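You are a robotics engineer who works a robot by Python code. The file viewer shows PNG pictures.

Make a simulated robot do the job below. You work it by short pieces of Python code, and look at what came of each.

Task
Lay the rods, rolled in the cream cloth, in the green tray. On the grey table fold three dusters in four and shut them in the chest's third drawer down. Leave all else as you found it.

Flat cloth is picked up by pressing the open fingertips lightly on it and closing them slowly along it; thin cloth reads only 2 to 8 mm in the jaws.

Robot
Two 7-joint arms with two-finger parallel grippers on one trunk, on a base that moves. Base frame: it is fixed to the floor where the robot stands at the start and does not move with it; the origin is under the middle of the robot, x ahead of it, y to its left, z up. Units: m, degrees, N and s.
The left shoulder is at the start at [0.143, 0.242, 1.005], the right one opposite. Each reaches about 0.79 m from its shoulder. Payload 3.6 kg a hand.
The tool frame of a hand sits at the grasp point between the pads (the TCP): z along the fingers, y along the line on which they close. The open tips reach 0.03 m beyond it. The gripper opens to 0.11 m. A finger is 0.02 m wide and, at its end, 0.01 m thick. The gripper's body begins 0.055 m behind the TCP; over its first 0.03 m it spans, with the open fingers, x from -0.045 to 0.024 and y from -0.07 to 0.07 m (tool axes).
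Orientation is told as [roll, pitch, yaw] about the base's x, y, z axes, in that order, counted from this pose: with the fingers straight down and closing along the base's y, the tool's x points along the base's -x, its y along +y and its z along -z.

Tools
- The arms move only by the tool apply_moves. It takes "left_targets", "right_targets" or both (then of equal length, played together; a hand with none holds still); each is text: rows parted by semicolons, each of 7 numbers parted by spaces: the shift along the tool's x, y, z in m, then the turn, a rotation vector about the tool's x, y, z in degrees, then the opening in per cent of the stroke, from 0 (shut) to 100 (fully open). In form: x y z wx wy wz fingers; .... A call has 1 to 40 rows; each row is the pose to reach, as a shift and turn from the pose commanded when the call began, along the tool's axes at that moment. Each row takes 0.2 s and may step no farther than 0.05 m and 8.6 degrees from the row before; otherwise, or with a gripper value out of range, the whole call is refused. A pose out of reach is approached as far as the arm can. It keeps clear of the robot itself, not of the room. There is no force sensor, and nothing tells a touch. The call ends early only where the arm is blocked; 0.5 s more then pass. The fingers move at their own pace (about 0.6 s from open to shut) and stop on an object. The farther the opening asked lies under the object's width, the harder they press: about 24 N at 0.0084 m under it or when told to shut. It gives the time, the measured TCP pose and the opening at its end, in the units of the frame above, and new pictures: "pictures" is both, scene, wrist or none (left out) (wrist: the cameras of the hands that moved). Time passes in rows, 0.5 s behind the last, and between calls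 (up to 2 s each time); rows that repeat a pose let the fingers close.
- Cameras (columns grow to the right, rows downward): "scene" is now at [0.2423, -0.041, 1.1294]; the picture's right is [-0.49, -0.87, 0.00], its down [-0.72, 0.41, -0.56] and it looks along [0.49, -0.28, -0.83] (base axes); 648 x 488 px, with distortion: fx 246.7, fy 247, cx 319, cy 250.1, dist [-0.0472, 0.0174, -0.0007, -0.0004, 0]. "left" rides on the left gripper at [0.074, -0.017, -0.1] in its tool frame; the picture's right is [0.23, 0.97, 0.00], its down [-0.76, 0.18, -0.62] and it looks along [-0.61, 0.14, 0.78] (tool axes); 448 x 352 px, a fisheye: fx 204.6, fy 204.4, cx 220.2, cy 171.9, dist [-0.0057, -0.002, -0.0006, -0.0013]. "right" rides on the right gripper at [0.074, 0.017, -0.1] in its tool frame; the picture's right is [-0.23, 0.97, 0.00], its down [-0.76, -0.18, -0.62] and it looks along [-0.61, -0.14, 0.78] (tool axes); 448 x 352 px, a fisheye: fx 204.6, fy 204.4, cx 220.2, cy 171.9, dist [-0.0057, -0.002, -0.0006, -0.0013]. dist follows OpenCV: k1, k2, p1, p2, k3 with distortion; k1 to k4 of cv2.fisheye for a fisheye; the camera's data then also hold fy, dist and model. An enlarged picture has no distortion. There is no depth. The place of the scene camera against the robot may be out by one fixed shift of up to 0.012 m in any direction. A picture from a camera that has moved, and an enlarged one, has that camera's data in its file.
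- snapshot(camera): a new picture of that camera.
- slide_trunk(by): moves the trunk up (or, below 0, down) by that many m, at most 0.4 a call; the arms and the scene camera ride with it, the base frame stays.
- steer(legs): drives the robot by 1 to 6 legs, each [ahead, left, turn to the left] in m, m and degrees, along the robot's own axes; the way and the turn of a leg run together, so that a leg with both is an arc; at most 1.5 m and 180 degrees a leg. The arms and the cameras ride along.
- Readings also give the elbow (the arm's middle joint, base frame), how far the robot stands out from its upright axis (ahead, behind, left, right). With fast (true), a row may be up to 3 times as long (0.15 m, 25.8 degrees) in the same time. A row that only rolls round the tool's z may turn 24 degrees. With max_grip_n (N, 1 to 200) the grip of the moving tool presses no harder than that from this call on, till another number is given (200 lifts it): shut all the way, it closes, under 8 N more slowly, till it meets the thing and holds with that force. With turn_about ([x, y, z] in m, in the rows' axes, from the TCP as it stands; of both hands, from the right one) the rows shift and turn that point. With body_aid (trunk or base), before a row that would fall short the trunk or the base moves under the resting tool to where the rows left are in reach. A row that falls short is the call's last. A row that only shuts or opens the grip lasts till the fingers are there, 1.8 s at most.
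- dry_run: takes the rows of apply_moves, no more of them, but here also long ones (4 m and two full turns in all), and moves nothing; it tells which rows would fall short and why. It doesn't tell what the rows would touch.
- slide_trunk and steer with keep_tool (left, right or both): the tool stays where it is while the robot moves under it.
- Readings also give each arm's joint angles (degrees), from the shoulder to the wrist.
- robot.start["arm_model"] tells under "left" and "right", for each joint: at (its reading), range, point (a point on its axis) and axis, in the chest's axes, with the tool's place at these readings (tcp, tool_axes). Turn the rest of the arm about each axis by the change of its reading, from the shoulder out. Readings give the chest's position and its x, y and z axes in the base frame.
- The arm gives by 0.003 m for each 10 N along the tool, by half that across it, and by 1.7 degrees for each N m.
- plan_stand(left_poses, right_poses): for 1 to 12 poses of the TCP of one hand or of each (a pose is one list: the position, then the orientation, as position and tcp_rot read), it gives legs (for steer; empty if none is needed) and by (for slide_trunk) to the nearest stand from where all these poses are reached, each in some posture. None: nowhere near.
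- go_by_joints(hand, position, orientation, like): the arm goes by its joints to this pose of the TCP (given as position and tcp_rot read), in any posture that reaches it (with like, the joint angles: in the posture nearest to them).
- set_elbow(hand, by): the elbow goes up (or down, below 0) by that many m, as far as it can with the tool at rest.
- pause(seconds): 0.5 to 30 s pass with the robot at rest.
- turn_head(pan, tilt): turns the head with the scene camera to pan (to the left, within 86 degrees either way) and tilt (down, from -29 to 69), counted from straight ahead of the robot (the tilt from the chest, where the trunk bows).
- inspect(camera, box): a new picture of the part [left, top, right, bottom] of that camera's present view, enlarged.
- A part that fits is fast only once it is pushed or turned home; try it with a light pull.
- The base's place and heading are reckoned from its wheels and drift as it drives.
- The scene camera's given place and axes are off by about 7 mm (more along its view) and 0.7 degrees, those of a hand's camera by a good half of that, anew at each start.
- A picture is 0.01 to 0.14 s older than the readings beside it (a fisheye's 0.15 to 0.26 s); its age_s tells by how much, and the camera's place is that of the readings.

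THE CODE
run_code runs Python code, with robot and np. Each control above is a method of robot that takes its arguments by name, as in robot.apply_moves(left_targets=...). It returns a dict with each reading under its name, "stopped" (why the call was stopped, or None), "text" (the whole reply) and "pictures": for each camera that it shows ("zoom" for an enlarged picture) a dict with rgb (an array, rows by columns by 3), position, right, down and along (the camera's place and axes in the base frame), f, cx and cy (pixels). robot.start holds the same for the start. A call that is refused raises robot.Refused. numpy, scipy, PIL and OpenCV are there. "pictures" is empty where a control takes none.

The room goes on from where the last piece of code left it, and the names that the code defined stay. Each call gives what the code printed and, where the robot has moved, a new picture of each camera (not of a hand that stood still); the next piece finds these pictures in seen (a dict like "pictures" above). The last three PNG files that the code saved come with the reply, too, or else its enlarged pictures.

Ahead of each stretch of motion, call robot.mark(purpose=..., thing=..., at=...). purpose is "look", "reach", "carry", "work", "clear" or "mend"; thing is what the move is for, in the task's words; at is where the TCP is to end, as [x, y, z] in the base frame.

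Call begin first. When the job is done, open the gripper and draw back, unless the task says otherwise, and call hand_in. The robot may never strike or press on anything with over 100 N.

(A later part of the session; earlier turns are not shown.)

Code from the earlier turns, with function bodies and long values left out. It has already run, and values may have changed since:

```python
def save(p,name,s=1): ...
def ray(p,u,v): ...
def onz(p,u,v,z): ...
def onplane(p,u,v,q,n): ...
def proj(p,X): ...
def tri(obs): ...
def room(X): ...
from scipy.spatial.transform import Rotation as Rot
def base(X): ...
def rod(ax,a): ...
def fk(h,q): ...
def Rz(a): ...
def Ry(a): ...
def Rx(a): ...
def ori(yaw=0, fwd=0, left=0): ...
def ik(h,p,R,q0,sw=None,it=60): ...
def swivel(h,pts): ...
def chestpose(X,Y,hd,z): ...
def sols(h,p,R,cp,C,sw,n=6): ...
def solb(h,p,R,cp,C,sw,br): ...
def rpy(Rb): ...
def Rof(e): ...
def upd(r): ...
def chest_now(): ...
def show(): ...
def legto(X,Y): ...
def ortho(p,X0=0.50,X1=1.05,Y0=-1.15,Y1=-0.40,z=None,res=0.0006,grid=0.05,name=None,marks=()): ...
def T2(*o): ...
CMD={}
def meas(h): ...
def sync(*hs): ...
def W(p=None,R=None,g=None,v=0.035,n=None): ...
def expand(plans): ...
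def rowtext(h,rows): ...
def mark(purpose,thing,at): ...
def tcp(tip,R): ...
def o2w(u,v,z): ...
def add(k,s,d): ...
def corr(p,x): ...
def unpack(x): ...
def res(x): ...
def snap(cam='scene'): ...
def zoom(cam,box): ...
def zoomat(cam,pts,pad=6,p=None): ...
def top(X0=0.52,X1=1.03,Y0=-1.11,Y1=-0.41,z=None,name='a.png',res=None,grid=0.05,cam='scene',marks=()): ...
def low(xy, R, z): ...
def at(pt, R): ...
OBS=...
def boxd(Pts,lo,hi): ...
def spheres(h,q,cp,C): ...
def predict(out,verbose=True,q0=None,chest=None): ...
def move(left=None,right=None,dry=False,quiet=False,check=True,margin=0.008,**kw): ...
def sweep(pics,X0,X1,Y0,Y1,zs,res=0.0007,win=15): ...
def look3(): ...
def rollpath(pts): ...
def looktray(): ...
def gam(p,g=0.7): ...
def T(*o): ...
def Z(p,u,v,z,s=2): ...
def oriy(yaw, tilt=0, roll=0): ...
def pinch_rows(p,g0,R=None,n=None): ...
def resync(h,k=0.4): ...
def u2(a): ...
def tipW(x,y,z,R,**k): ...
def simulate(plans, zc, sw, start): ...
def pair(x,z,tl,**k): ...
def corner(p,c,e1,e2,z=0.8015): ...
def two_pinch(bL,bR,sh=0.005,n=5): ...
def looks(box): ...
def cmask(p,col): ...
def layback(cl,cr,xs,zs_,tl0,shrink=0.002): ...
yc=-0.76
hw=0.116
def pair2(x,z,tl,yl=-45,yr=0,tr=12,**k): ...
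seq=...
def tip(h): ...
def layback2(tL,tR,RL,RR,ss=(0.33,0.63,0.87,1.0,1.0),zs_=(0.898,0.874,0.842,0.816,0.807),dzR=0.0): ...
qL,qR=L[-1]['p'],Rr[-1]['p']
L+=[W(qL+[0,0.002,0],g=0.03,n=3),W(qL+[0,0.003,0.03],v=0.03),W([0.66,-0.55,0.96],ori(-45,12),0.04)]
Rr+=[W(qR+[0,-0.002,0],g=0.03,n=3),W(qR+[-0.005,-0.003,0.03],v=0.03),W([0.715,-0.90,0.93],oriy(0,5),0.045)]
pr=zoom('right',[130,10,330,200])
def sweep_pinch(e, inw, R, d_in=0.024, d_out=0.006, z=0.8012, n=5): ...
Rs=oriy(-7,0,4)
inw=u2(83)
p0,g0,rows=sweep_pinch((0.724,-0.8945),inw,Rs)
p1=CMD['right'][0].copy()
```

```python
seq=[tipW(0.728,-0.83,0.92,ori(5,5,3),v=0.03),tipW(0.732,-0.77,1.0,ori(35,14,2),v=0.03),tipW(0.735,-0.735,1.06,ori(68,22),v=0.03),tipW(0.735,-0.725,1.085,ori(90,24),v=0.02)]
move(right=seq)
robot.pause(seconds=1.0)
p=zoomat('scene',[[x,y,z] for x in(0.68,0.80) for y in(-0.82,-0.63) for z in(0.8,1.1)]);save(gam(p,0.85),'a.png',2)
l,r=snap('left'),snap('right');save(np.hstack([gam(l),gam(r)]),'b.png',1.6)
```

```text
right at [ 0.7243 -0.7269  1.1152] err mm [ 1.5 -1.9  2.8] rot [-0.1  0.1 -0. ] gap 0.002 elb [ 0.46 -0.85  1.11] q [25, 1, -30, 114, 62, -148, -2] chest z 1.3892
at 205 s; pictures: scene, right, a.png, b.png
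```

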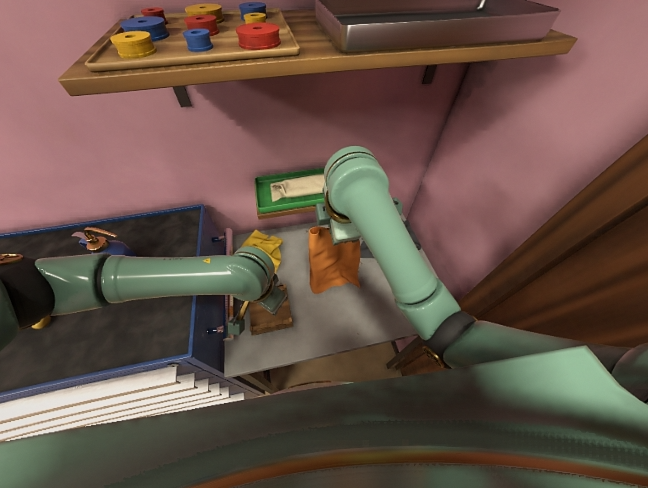

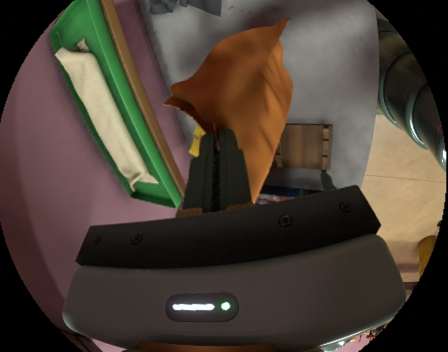

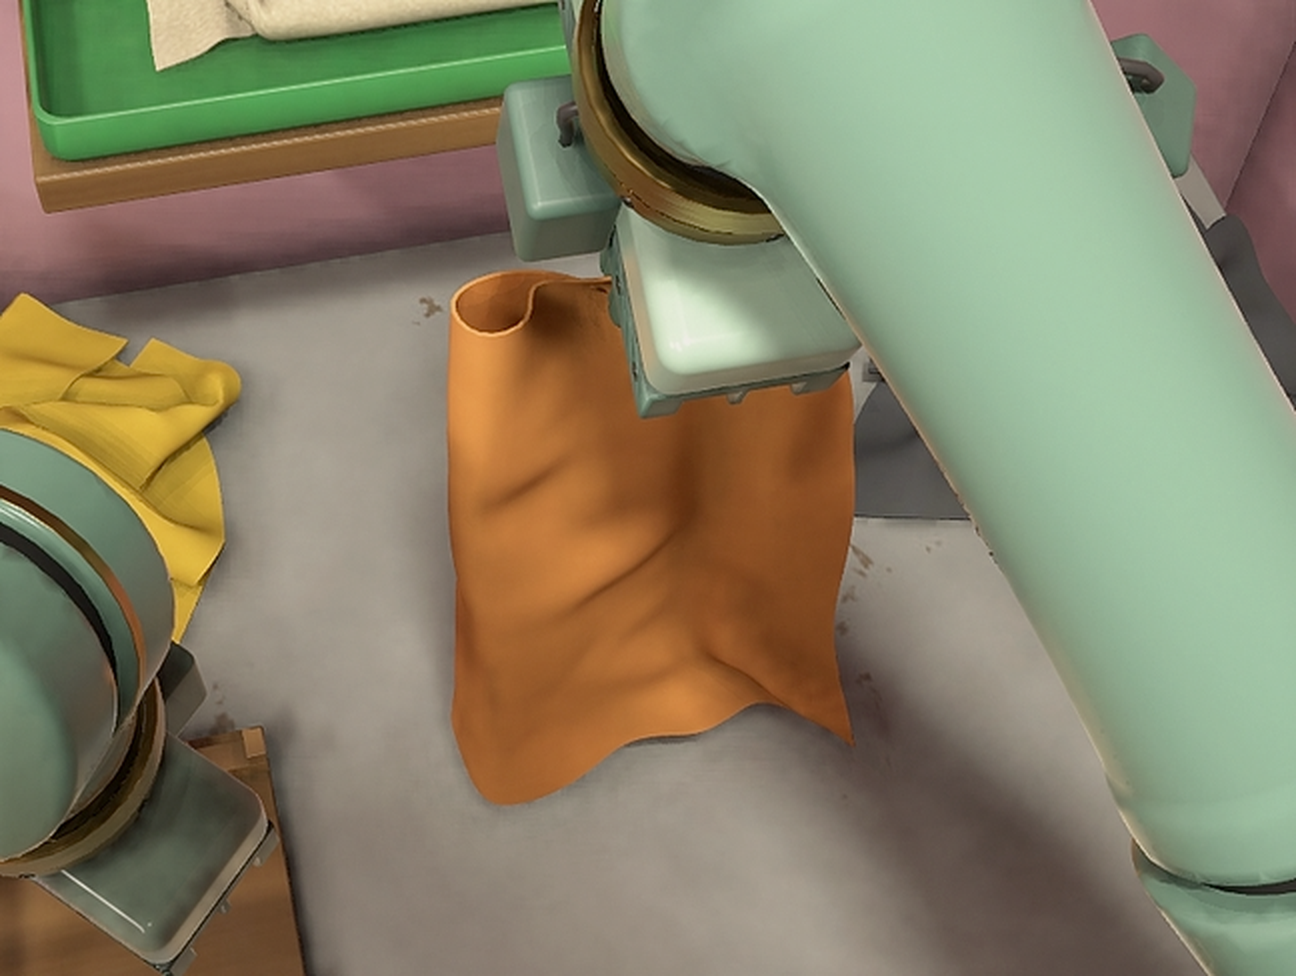

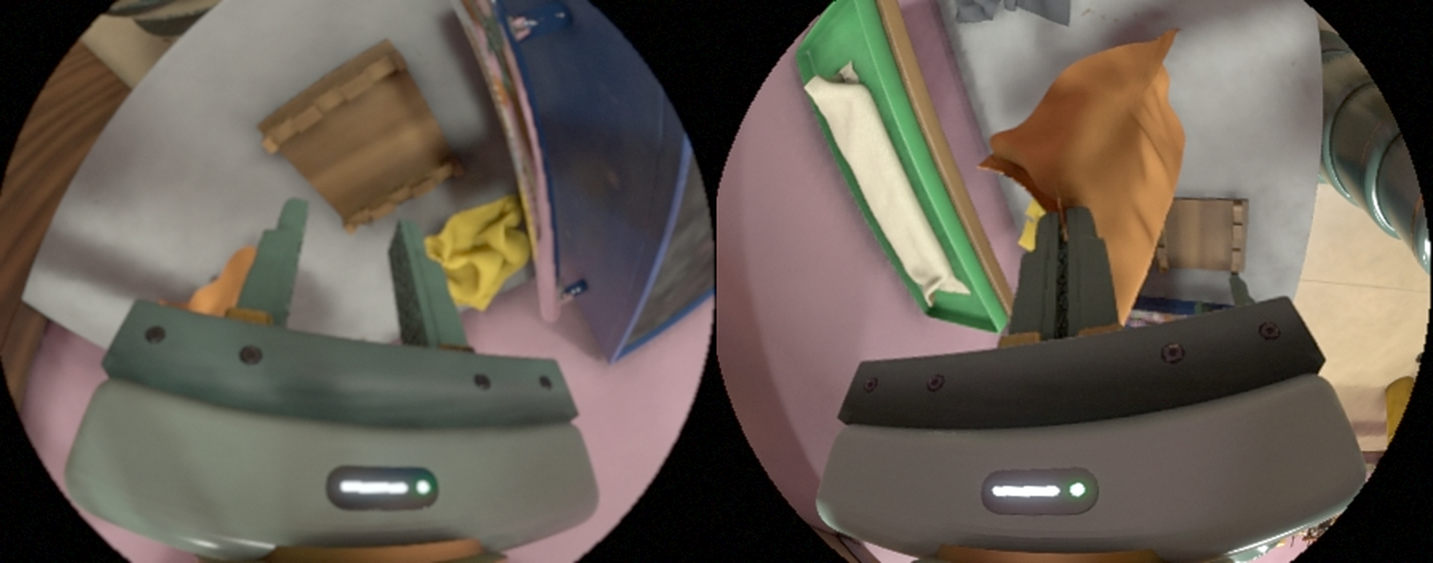

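```python
resync('right')
seq=[tipW(0.730,-0.725,1.062,ori(90,23),v=0.015),tipW(0.705,-0.725,1.038,ori(90,20),v=0.016),tipW(0.65,-0.725,0.985,ori(90,14),v=0.02),tipW(0.592,-0.725,0.932,ori(90,6),v=0.02)]
move(right=seq)
pa=top(0.54,0.82,-0.88,-0.58)
l,r=snap('left'),snap('right');save(np.hstack([gam(l),gam(r)]),'b.png',1.6)
save(np.hstack([ortho(l,0.54,0.82,-0.85,-0.6,res=0.0004),ortho(r,0.54,0.82,-0.85,-0.6,res=0.0004)]),'c.png')
```

```text
right at [ 0.5897 -0.7256  0.9618] err mm [ 0.8 -0.6 -0. ] rot [-0.2 -0.2 -0.1] gap 0.0022 elb [ 0.35 -0.9   1.08] q [5, 11, -39, 114, 56, -133, -3] chest z 1.3892
a.png X=0.820-v*0.000295 Y=-0.580-u*0.000295
at 208 s; pictures: scene, right, a.png, b.png, c.png
```

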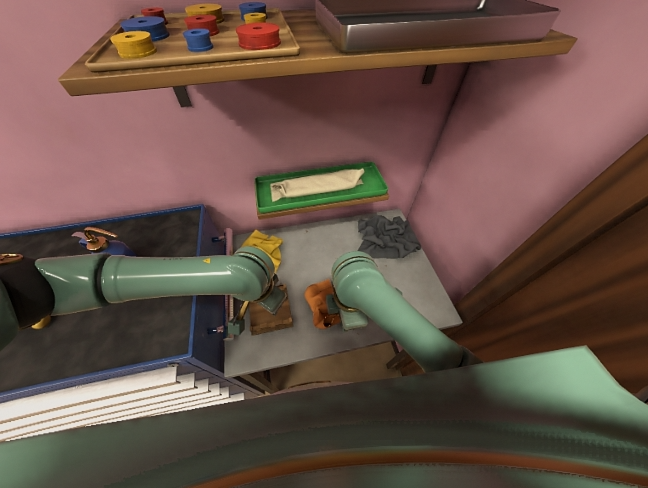

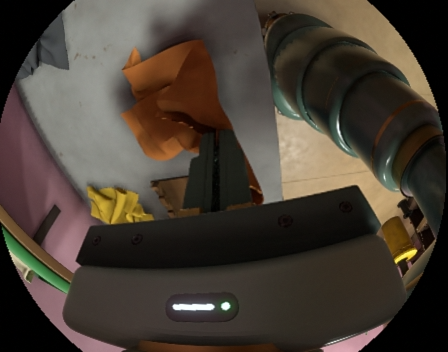

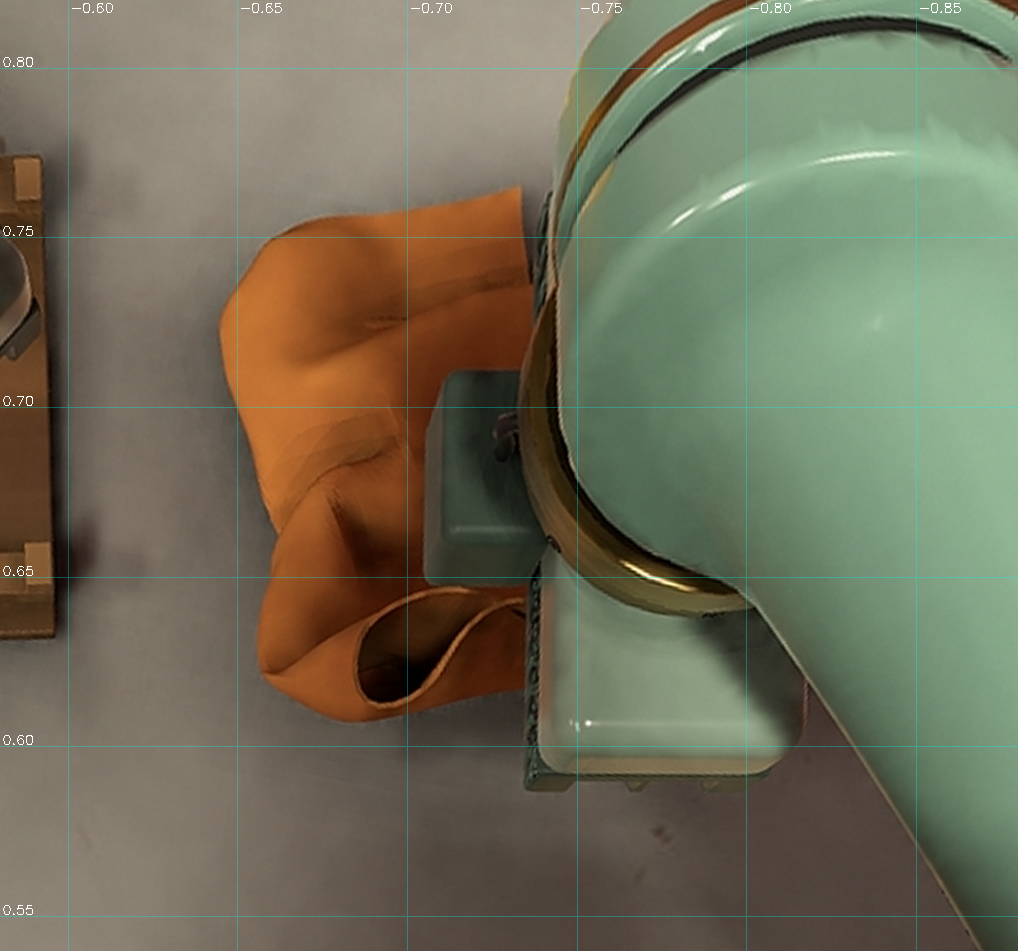

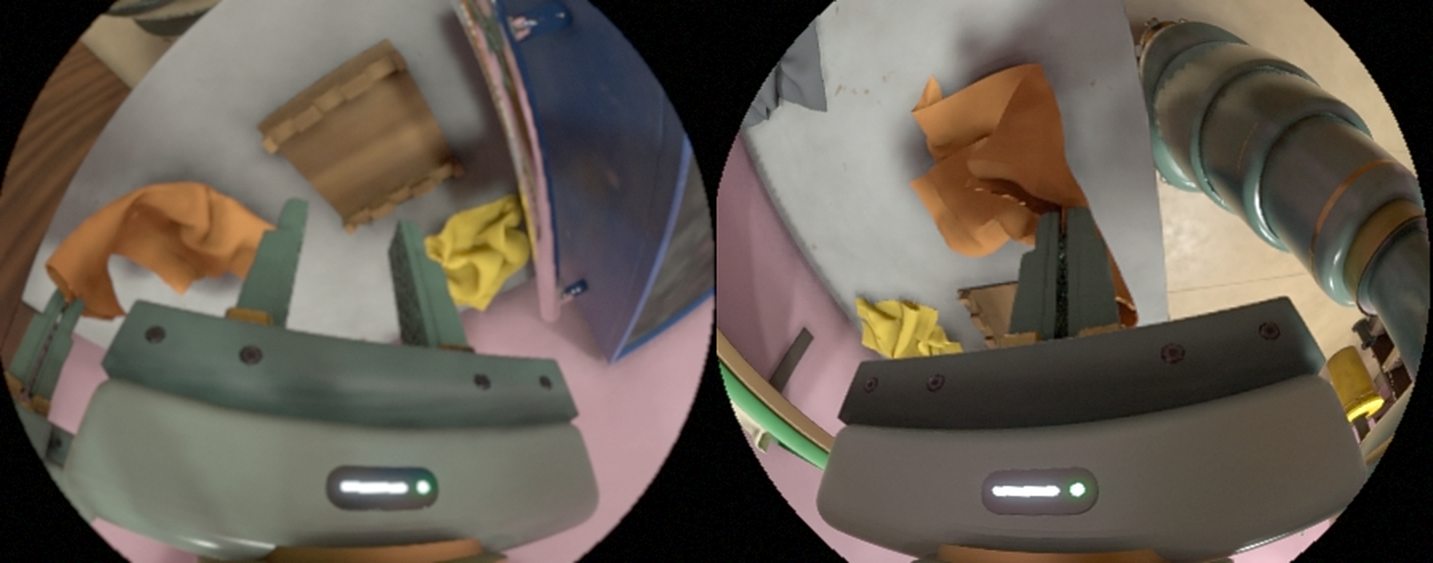

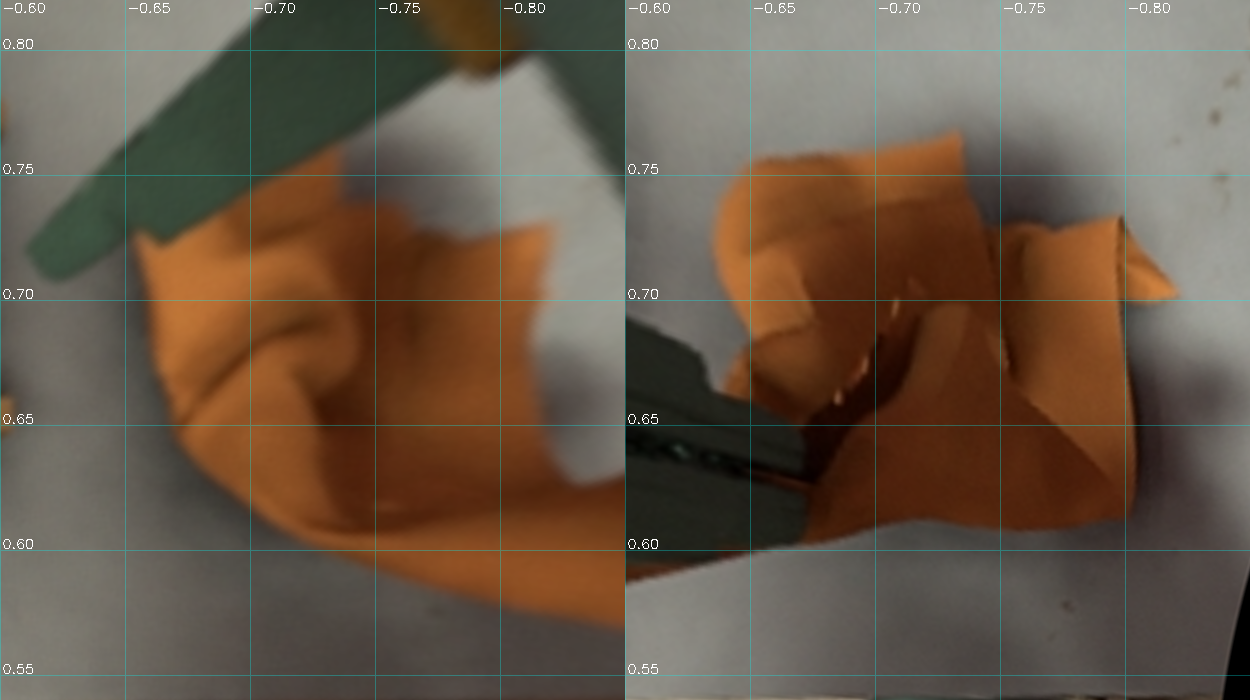

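```python
show()
p=snap('scene'); save(p['rgb'],'sc.png',2)
top(0.52,1.03,-1.10,-0.38,0.80,'top.png')
```

```text
t 207.9 stop None base [ 0.2966 -0.6152] -3.2 chest [ 0.3032 -0.6134  1.3892] out [0.403, 0.309, 0.419, 0.348]
  left [ 0.6579 -0.5472  0.961 ] z [ 0.21  0.   -0.98] y [0.69 0.71 0.15] gap 0.0401 elb [ 0.59  -0.275  1.236] q [61.0, 27.0, -101.0, 106.0, 70.0, -90.0, 74.0] sw 84
  right [ 0.5897 -0.7256  0.9618] z [ 0.11 -0.   -0.99] y [-0.99  0.   -0.11] gap 0.0022 elb [ 0.347 -0.9    1.08 ] q [5.0, 11.0, -39.0, 114.0, 56.0, -133.0, -3.0] sw 15
top.png X=1.030-v*0.000576 Y=-0.380-u*0.000576
at 208 s; pictures: sc.png, top.png
```

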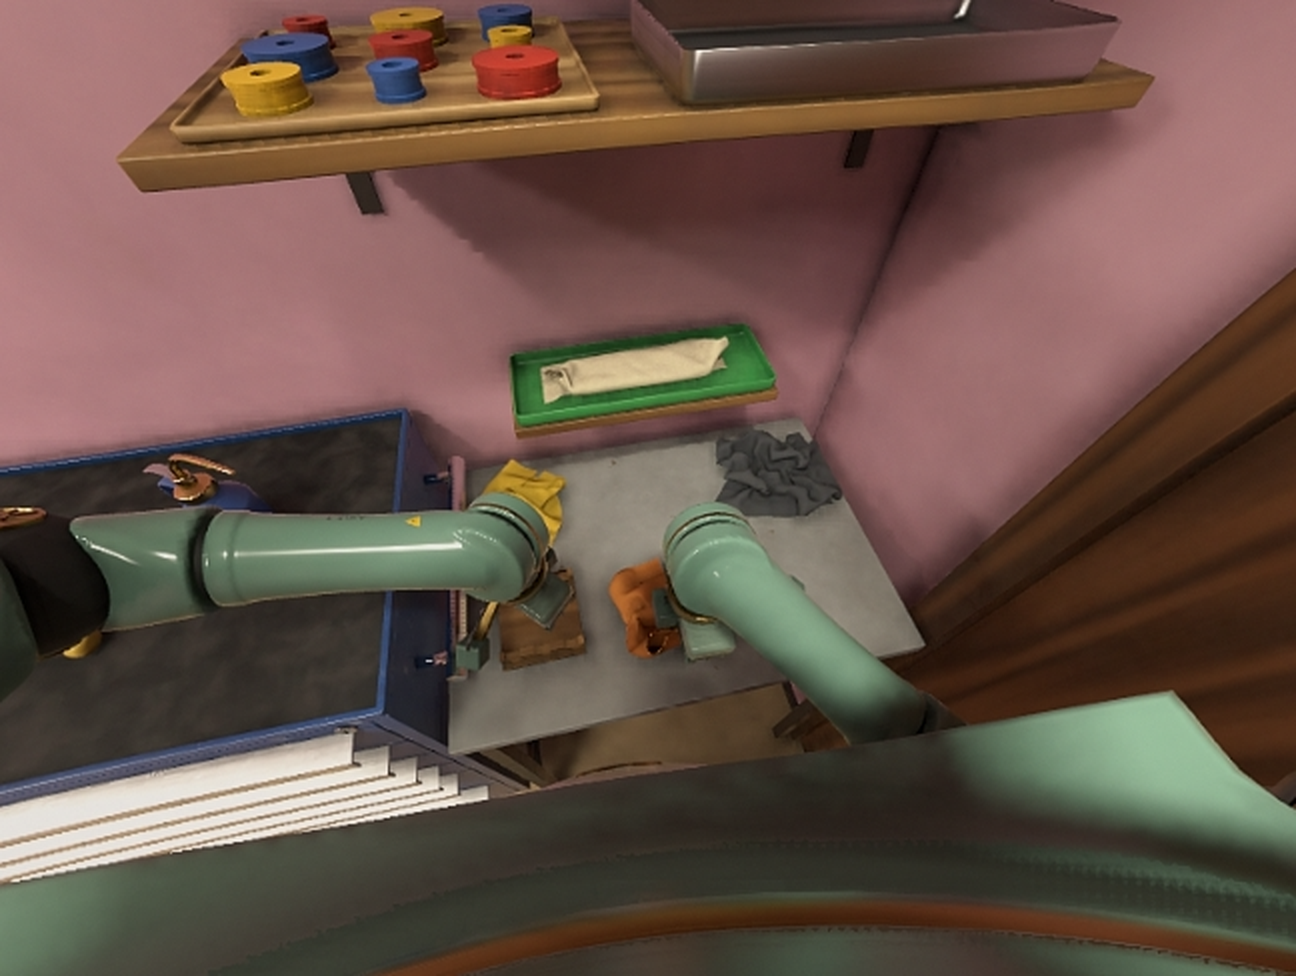

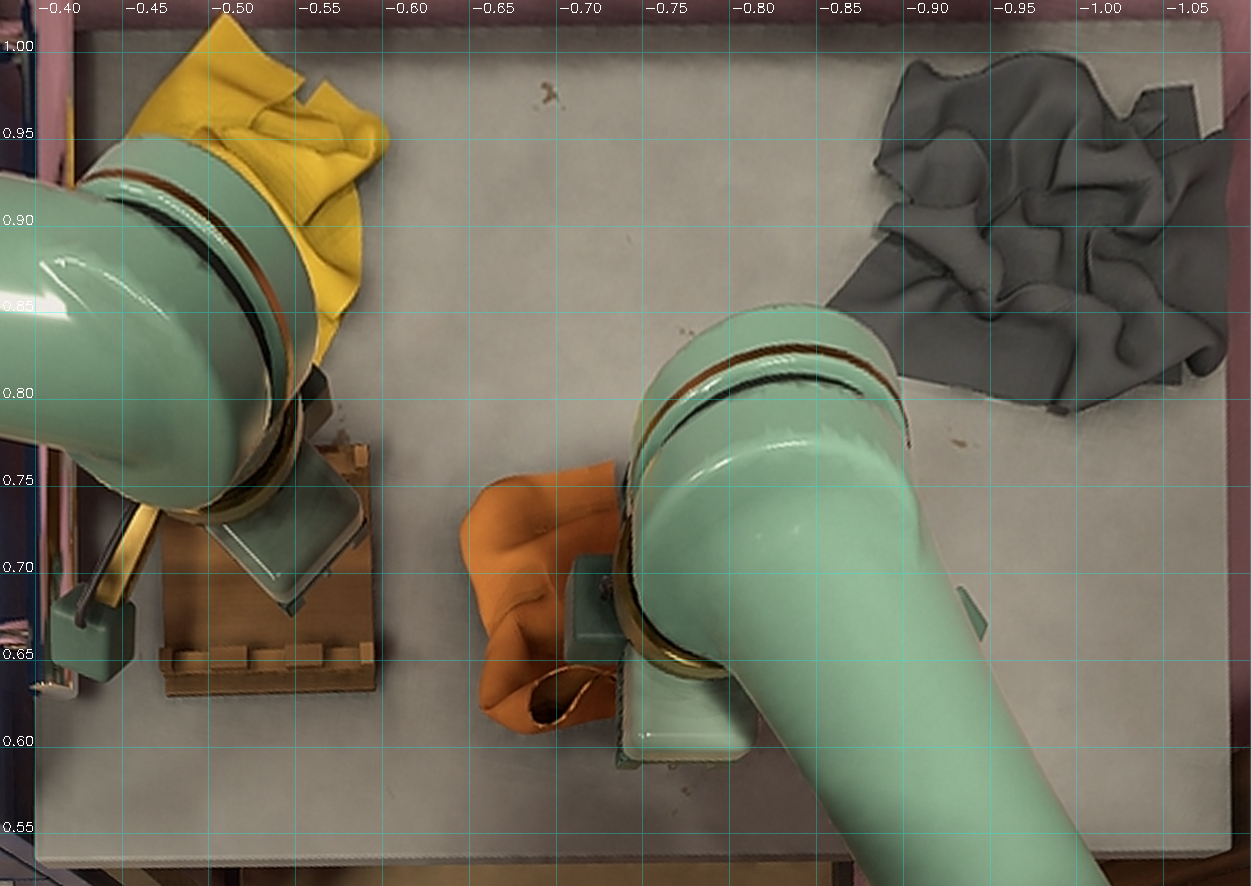

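```python
pl=snap('left');pr=snap('right')
save(pl['rgb'],'l.png',2.5);save(pr['rgb'],'r.png',2.5)
z=zoomat('scene',[[0.55,-0.6,0.8],[0.8,-0.6,0.8],[0.55,-0.85,0.8],[0.8,-0.85,0.8]]);save(z['rgb'],'z.png',1.5)
print(OBS)
```

```text
{'chest': ([0.551, -0.391, 0], [1.0, 0.29, 0.975]), 'handles': ([0.52, -0.345, 0], [0.56, 0.25, 0.94]), 'bar': ([0.6, -0.445, 0.865], [0.98, -0.385, 0.895]), 'door': ([-1, -1.5, 0], [2, -1.118, 2.5]), 'wall': ([1.025, -2, 0], [1.5, 1, 2.5]), 'shelf': ([0.879, -0.96, 1.002], [1.03, -0.55, 1.042]), 'shelf2': ([0.74, -1.08, 1.37], [1.03, -0.39, 1.5]), 'table': ([0.538, -1.09, 0.77], [1.02, -0.4, 0.8]), 'can': ([0.78, -0.33, 0.97], [0.88, -0.11, 1.17])}
at 208 s; pictures: l.png, r.png, z.png
```

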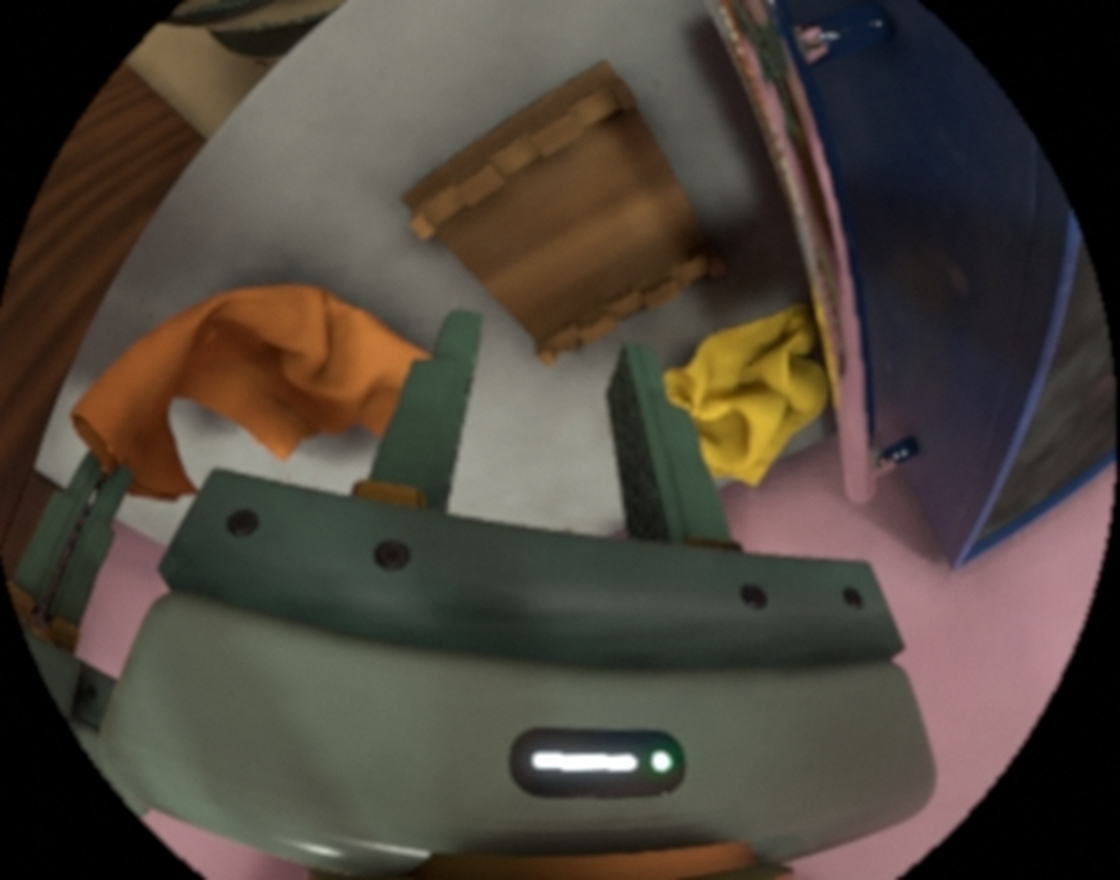

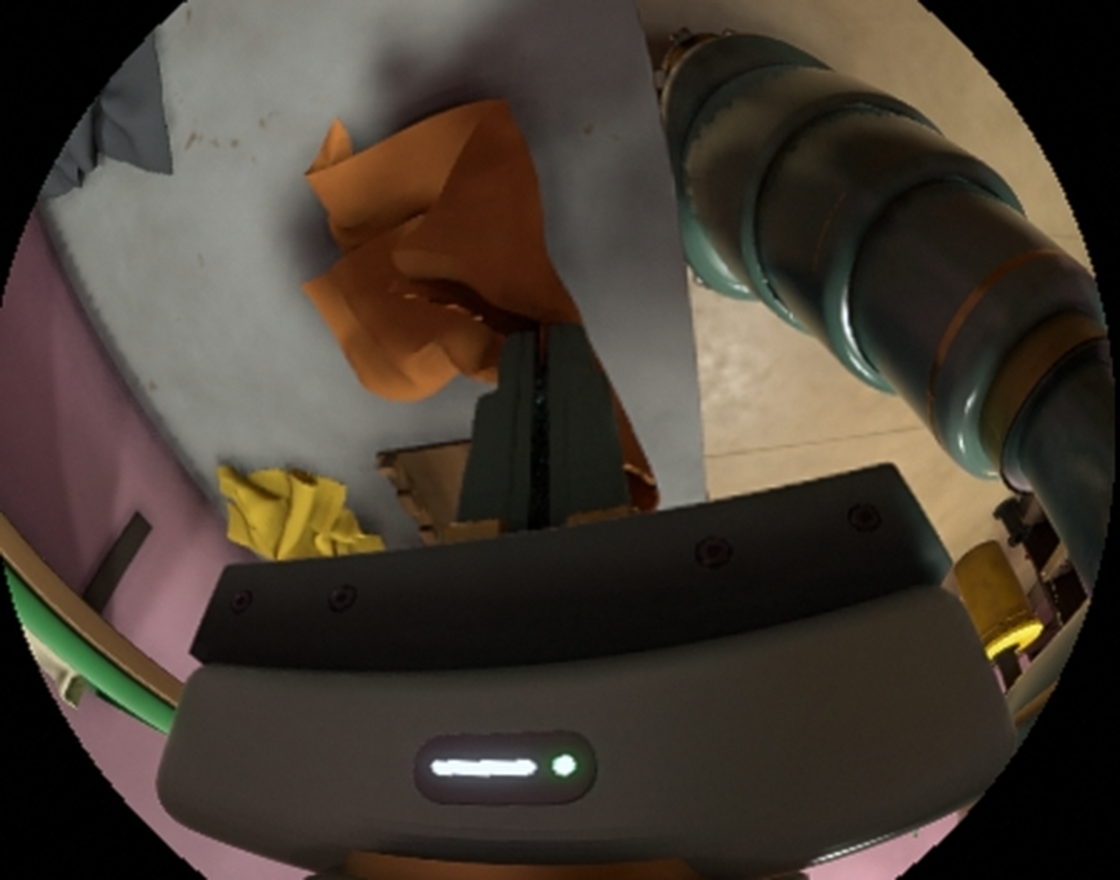

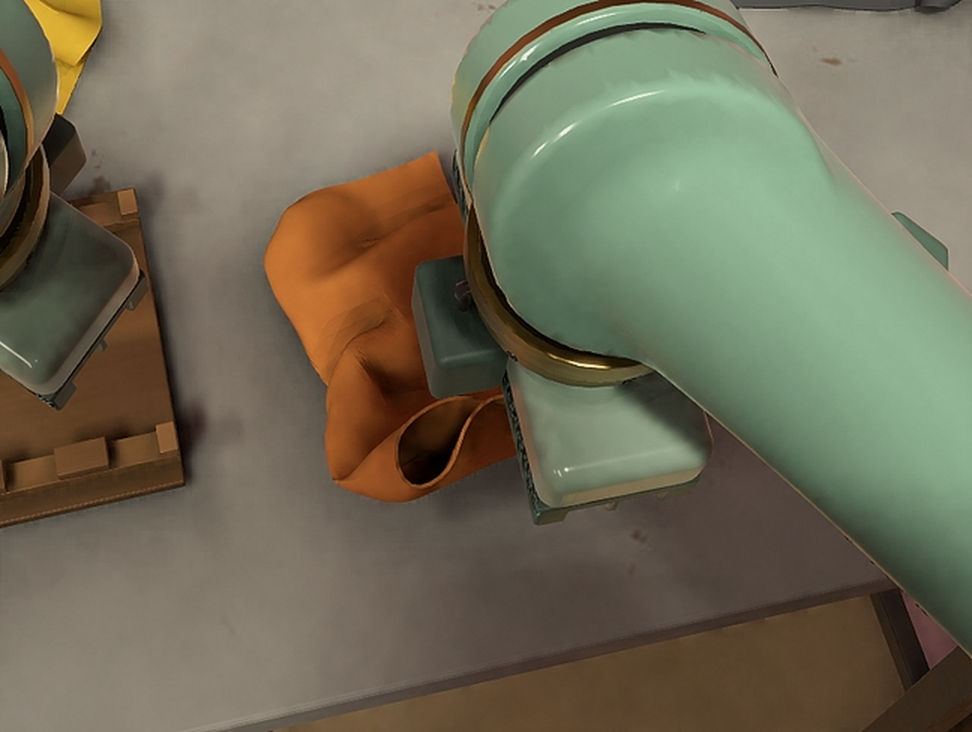

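```python
Ra=ori(90,25)
pl_=[tipW(0.66,-0.725,1.02,ori(90,12),v=0.03),tipW(0.74,-0.725,1.085,ori(90,20),v=0.03),tipW(0.80,-0.725,1.092,Ra,v=0.02),tipW(0.82,-0.725,1.092,Ra,v=0.01)]
move(right=pl_,dry=True)
mark('mend','orange duster',pl_[-1]['p'])
move(right=pl_)
pl=snap('left');pr=snap('right')
save(pl['rgb'],'l.png',2.5);save(pr['rgb'],'r.png',2.5)
z=zoomat('scene',[[0.7,-0.6,0.8],[0.9,-0.6,1.1],[0.7,-0.85,0.8],[0.9,-0.85,1.1]]);save(z['rgb'],'z.png',1.5)
```

```text
pred right 13 rows bad [] elbow [ 0.36 -0.89  1.08] [ 0.52 -0.84  1.16] q [7, -2, -37, 95, 57, -156, -12] [39, 8, -28, 116, 67, -128, 3]
  tight {('right', 'shelf2'): (0.025, 'fore', 12)}
  every row is in reach
  tight {('right', 'shelf2'): (0.025, 'fore', 12)}
right at [ 0.8054 -0.7233  1.1175] err mm [-1.9  1.7 -1.7] rot [-0.2 -0.1 -0.3] gap 0.0017 elb [ 0.52 -0.87  1.16] q [39, 3, -34, 95, 57, -128, -12] chest z 1.389
at 213 s; pictures: scene, right, l.png, r.png, z.png
```

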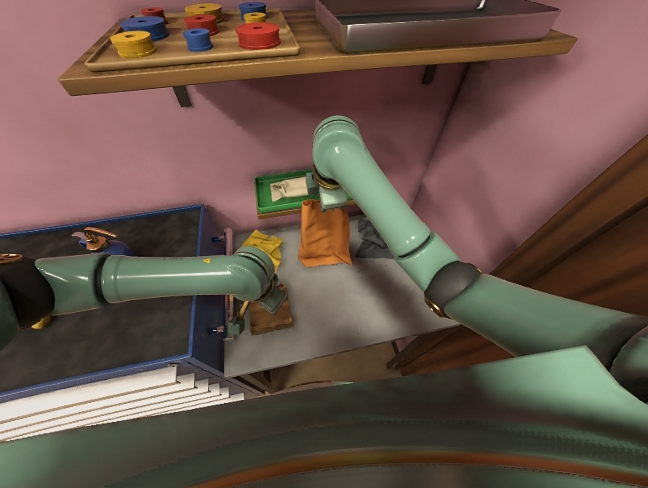

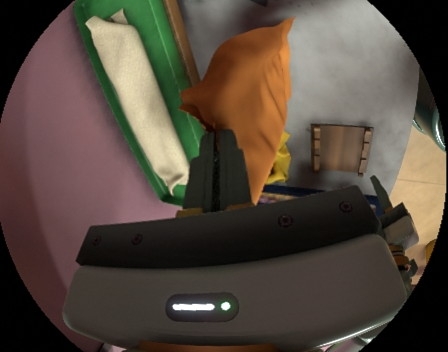

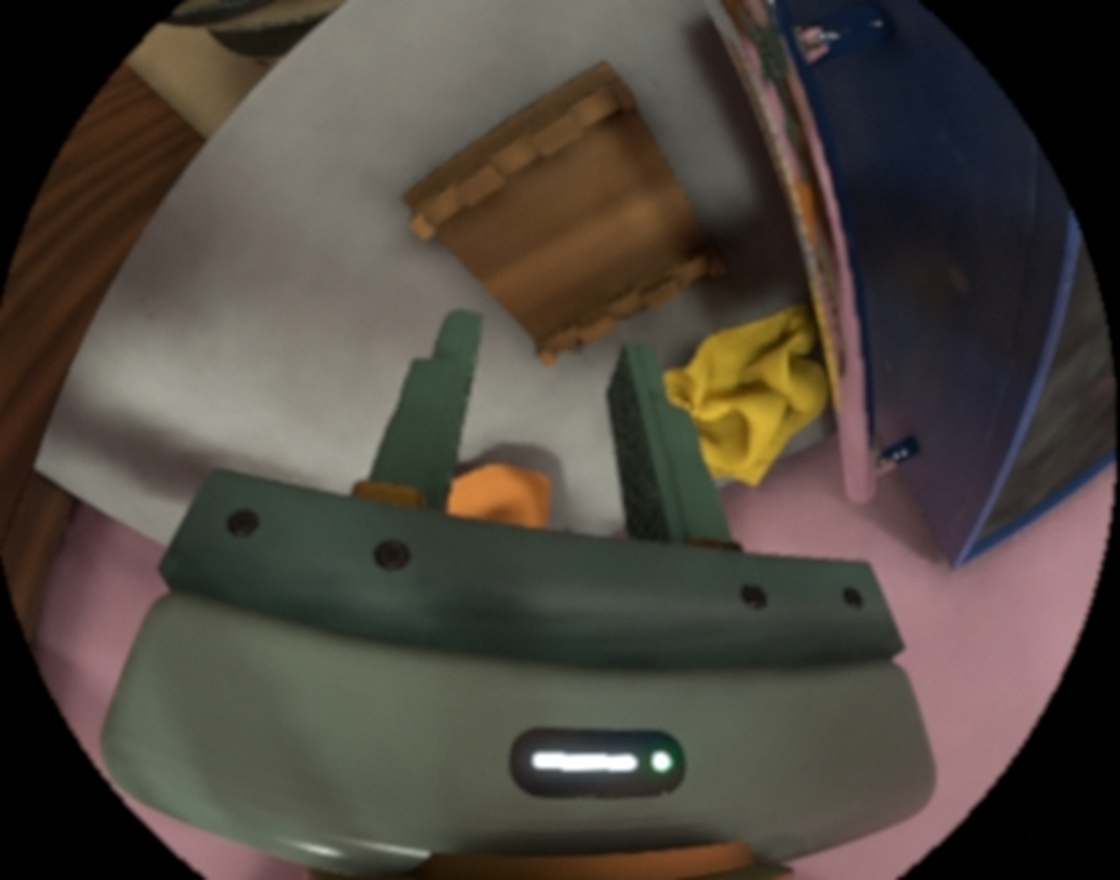

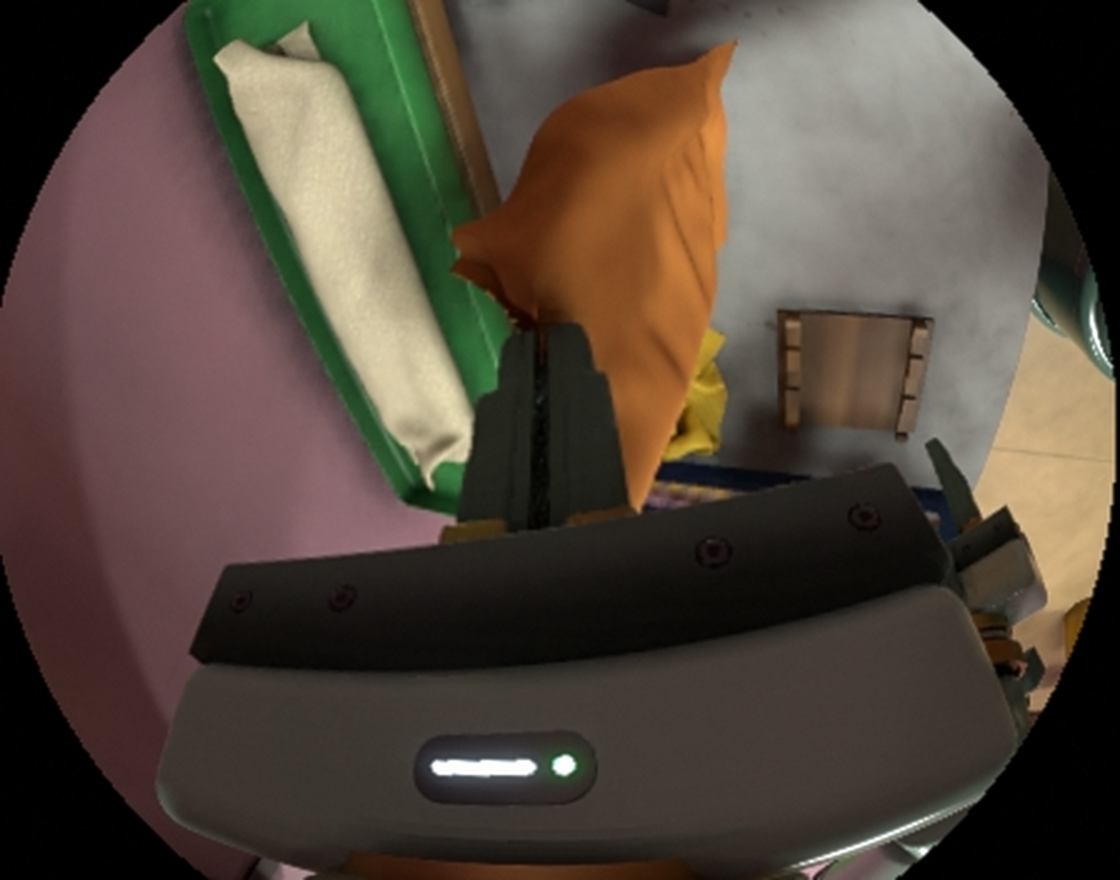

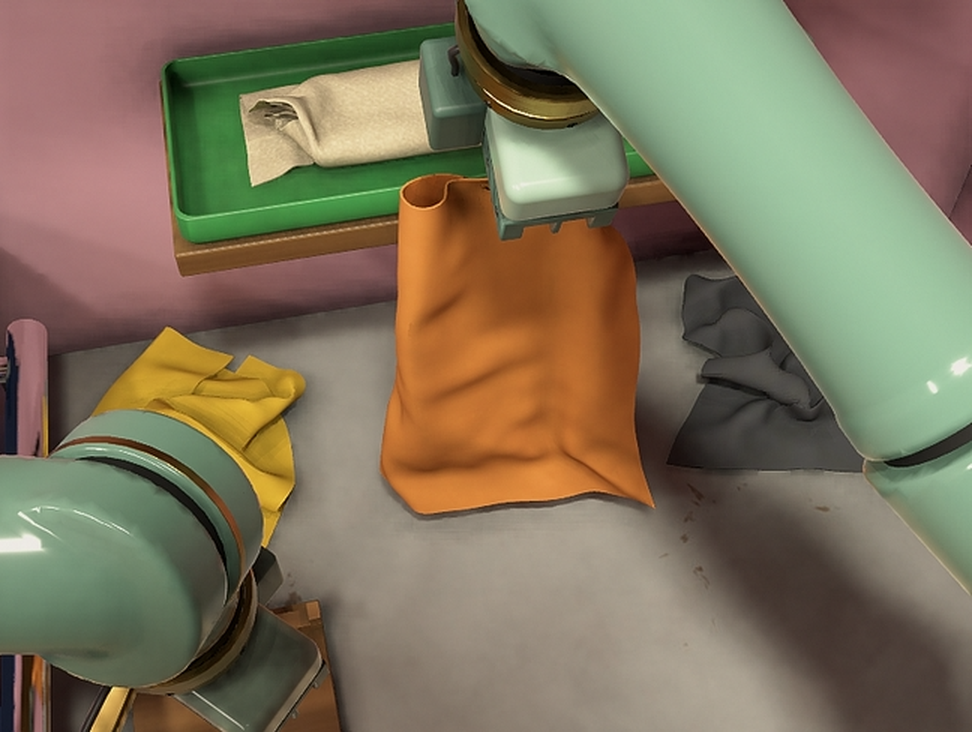

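```python
print(T((z,652,505,1.5),(pr,737,42,2.5)))
for uv in [(652,505),(415,512),(382,470)]:
    print(uv,[Z(z,*uv,zz,1.5).round(3) for zz in(0.802,0.815,0.83)])
print([Z(pl,u,v,0.81,2.5).round(3) for u,v in[(497,464),(549,475),(452,482)]])
z2=zoom('left',[160,160,260,230]);save(z2['rgb'],'l.png',1)
z3=zoom('right',[160,0,320,130]);save(z3['rgb'],'r.png',1.5)
```

```text
(array([ 0.7823, -0.8127,  0.8304]), [0.0, 0.0])
(652, 505) [array([ 0.799, -0.821,  0.802]), array([ 0.791, -0.817,  0.815]), array([ 0.783, -0.813,  0.83 ])]
(415, 512) [array([ 0.825, -0.664,  0.802]), array([ 0.817, -0.663,  0.815]), array([ 0.808, -0.662,  0.83 ])]
(382, 470) [array([ 0.863, -0.647,  0.802]), array([ 0.854, -0.647,  0.815]), array([ 0.844, -0.646,  0.83 ])]
[array([ 0.833, -0.68 ,  0.81 ]), array([ 0.872, -0.657,  0.81 ]), array([ 0.829, -0.721,  0.81 ])]
at 213 s; pictures: l.png, r.png
```

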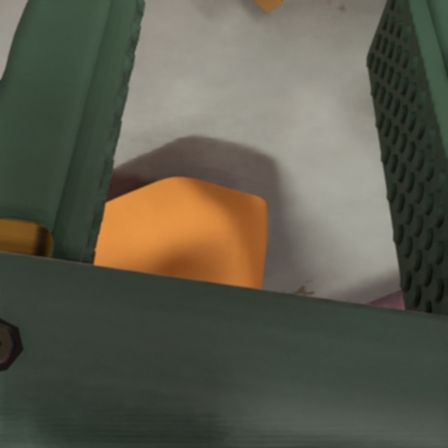

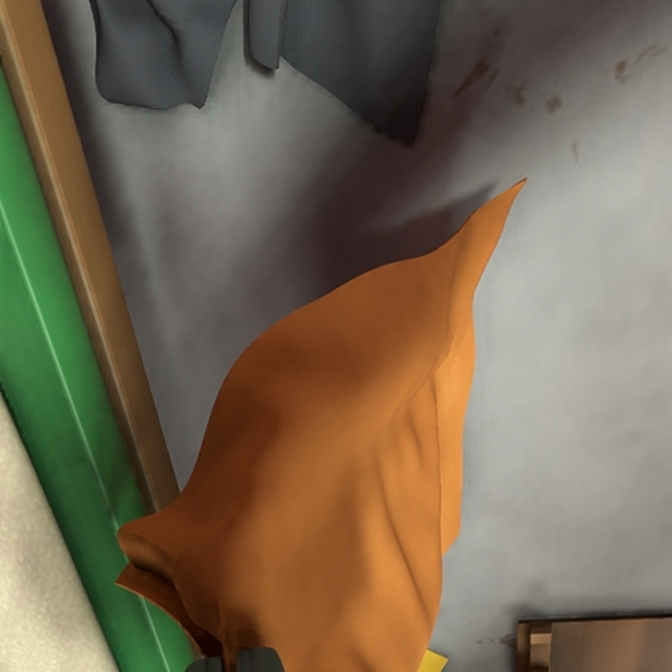

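```python
path=[(0.812,1.072,25),(0.76,1.062,23),(0.71,1.043,19),(0.66,1.010,14),(0.61,0.958,9),(0.575,0.905,5),(0.558,0.865,2)]
pl_=[tipW(x,-0.725,z,ori(90,t),v=0.02) for x,z,t in path]
move(right=pl_,dry=True)
mark('mend','orange duster',pl_[-1]['p'])
move(right=pl_)
pl=snap('left');pr=snap('right')
save(pl['rgb'],'l.png',2.5);save(pr['rgb'],'r.png',2.5)
top(0.52,0.95,-0.95,-0.55,0.803,'top.png')
```

```text
pred right 22 rows bad [] elbow [ 0.34 -0.92  1.08] [ 0.51 -0.87  1.15] q [4, 4, -45, 95, 50, -146, -13] [38, 15, -33, 117, 63, -116, 1]
  every row is in reach
right at [ 0.5569 -0.725   0.8935] err mm [-0.   0.  -1.5] rot [-0.  -0.3 -0.1] gap 0.0019 elb [ 0.33 -0.92  1.08] q [3, 15, -45, 105, 49, -115, -8] chest z 1.389
top.png X=0.950-v*0.000453 Y=-0.550-u*0.000453
at 218 s; pictures: scene, right, l.png, r.png, top.png
```

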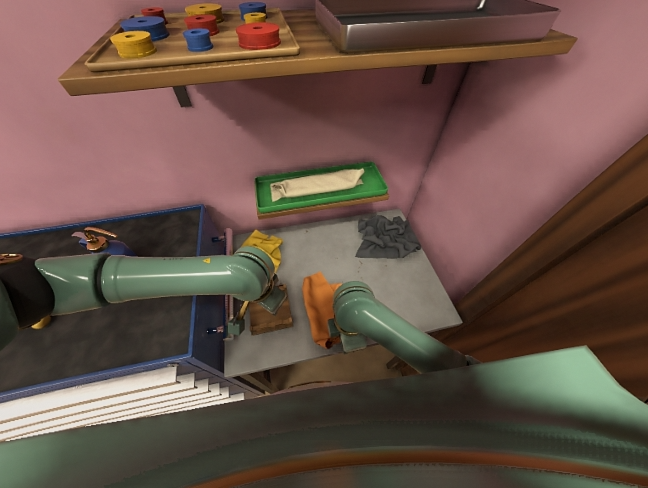

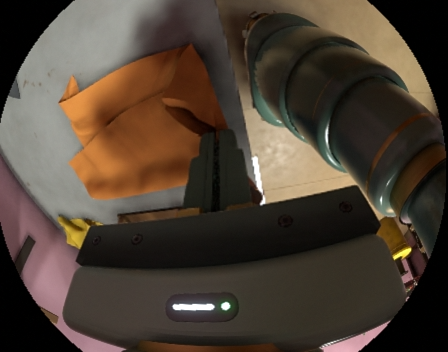

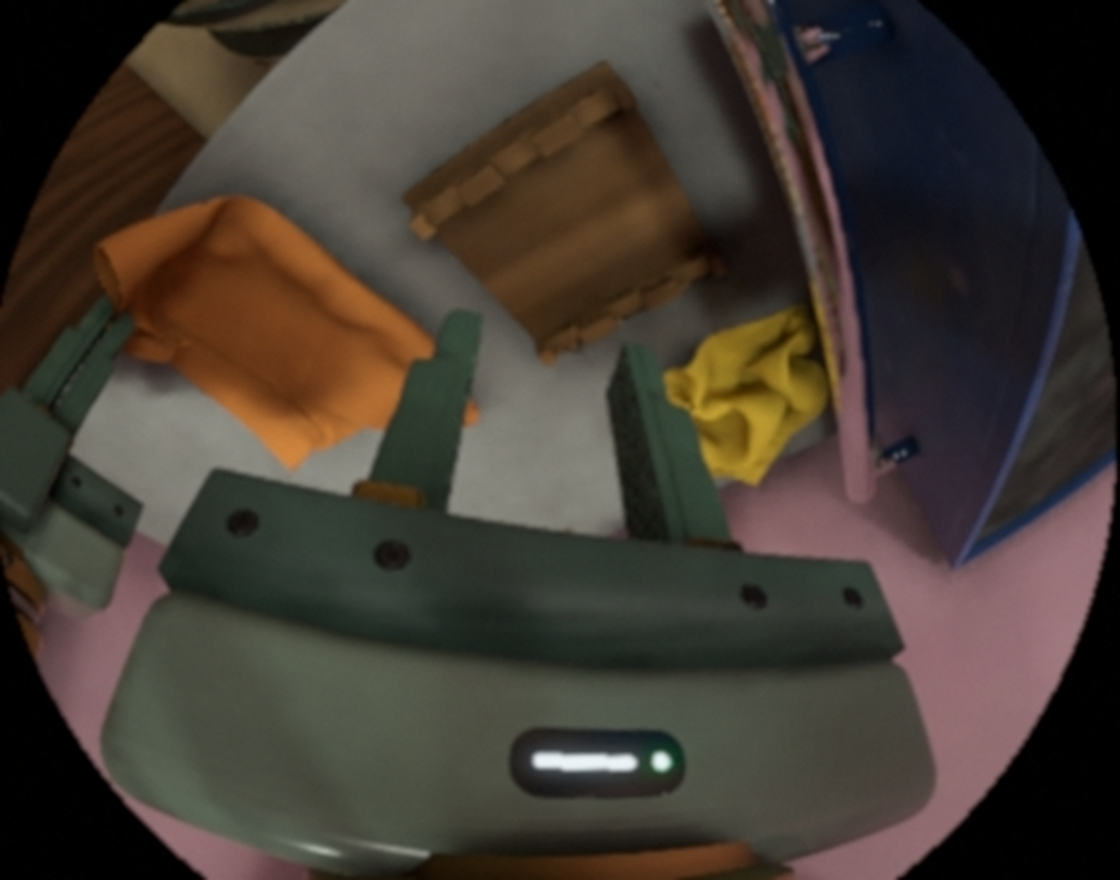

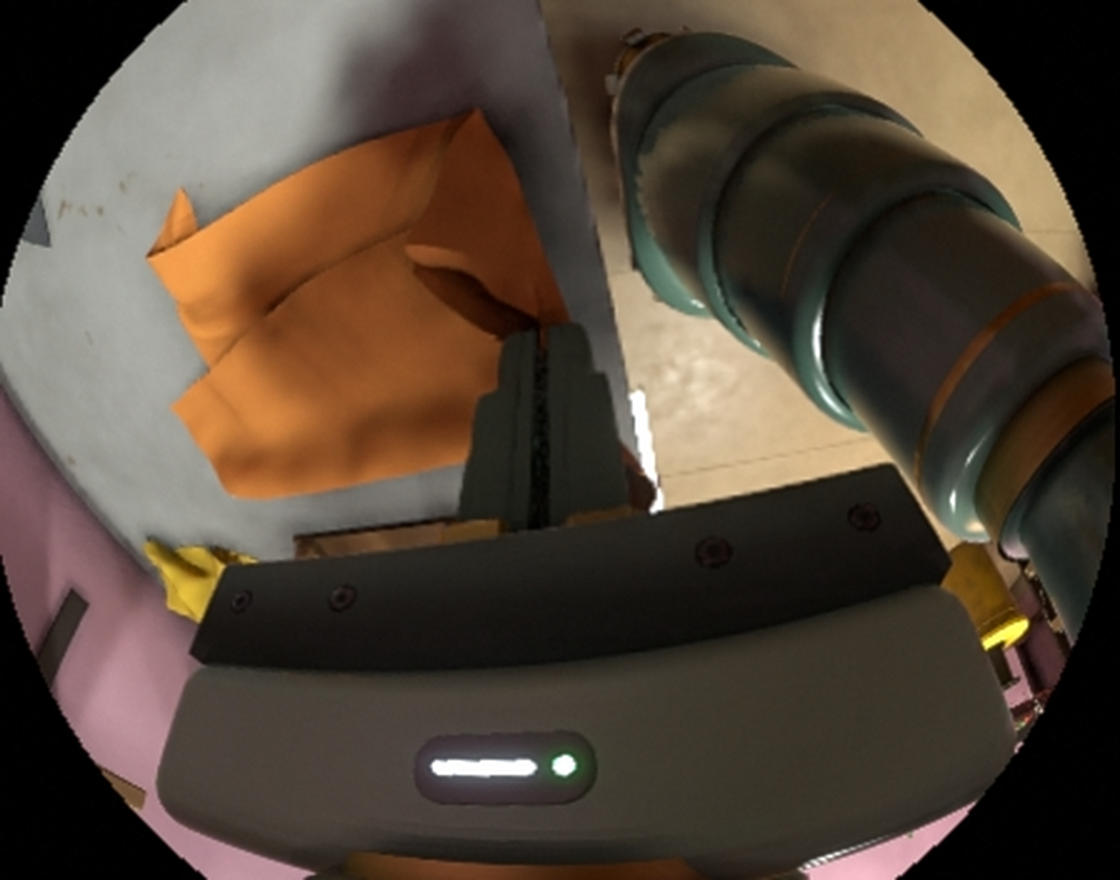

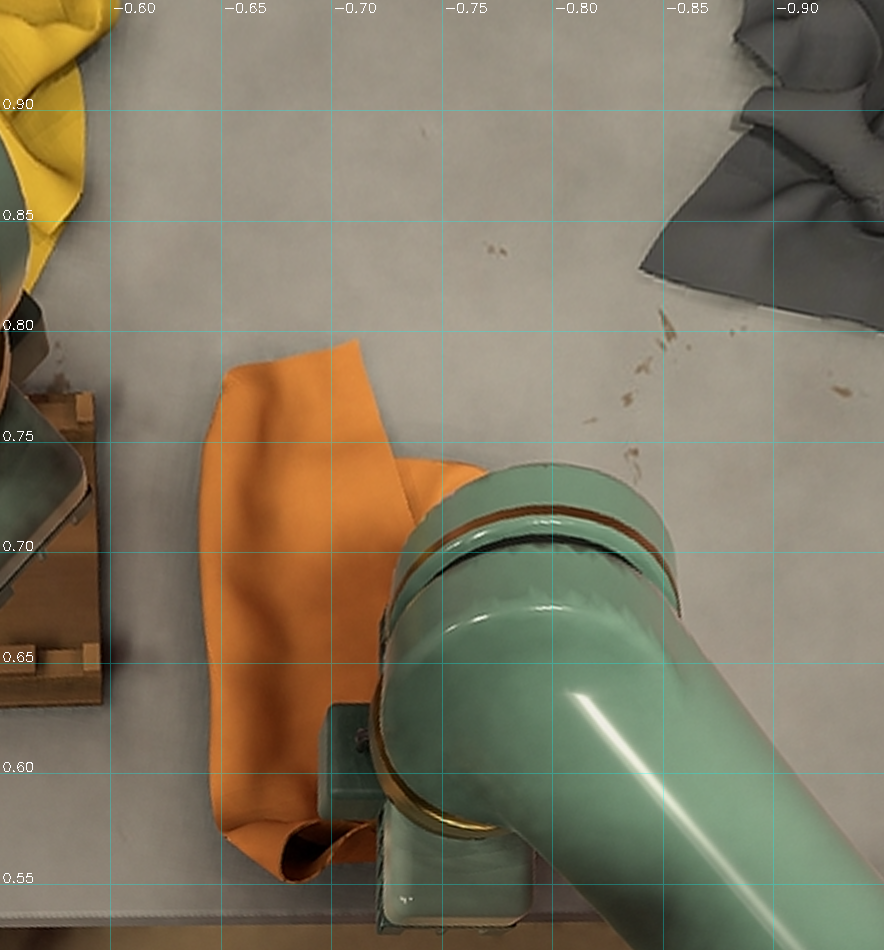

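```python
zr=zoom('right',[40,55,130,140]);save(zr['rgb'],'r.png',2)
zl=zoom('left',[85,140,200,215]);save(zl['rgb'],'l.png',2)
ortho(pr,0.55,0.85,-0.90,-0.60,0.803,0.0004,0.05,'o.png')
```

```text
at 218 s; pictures: r.png, l.png, o.png
```

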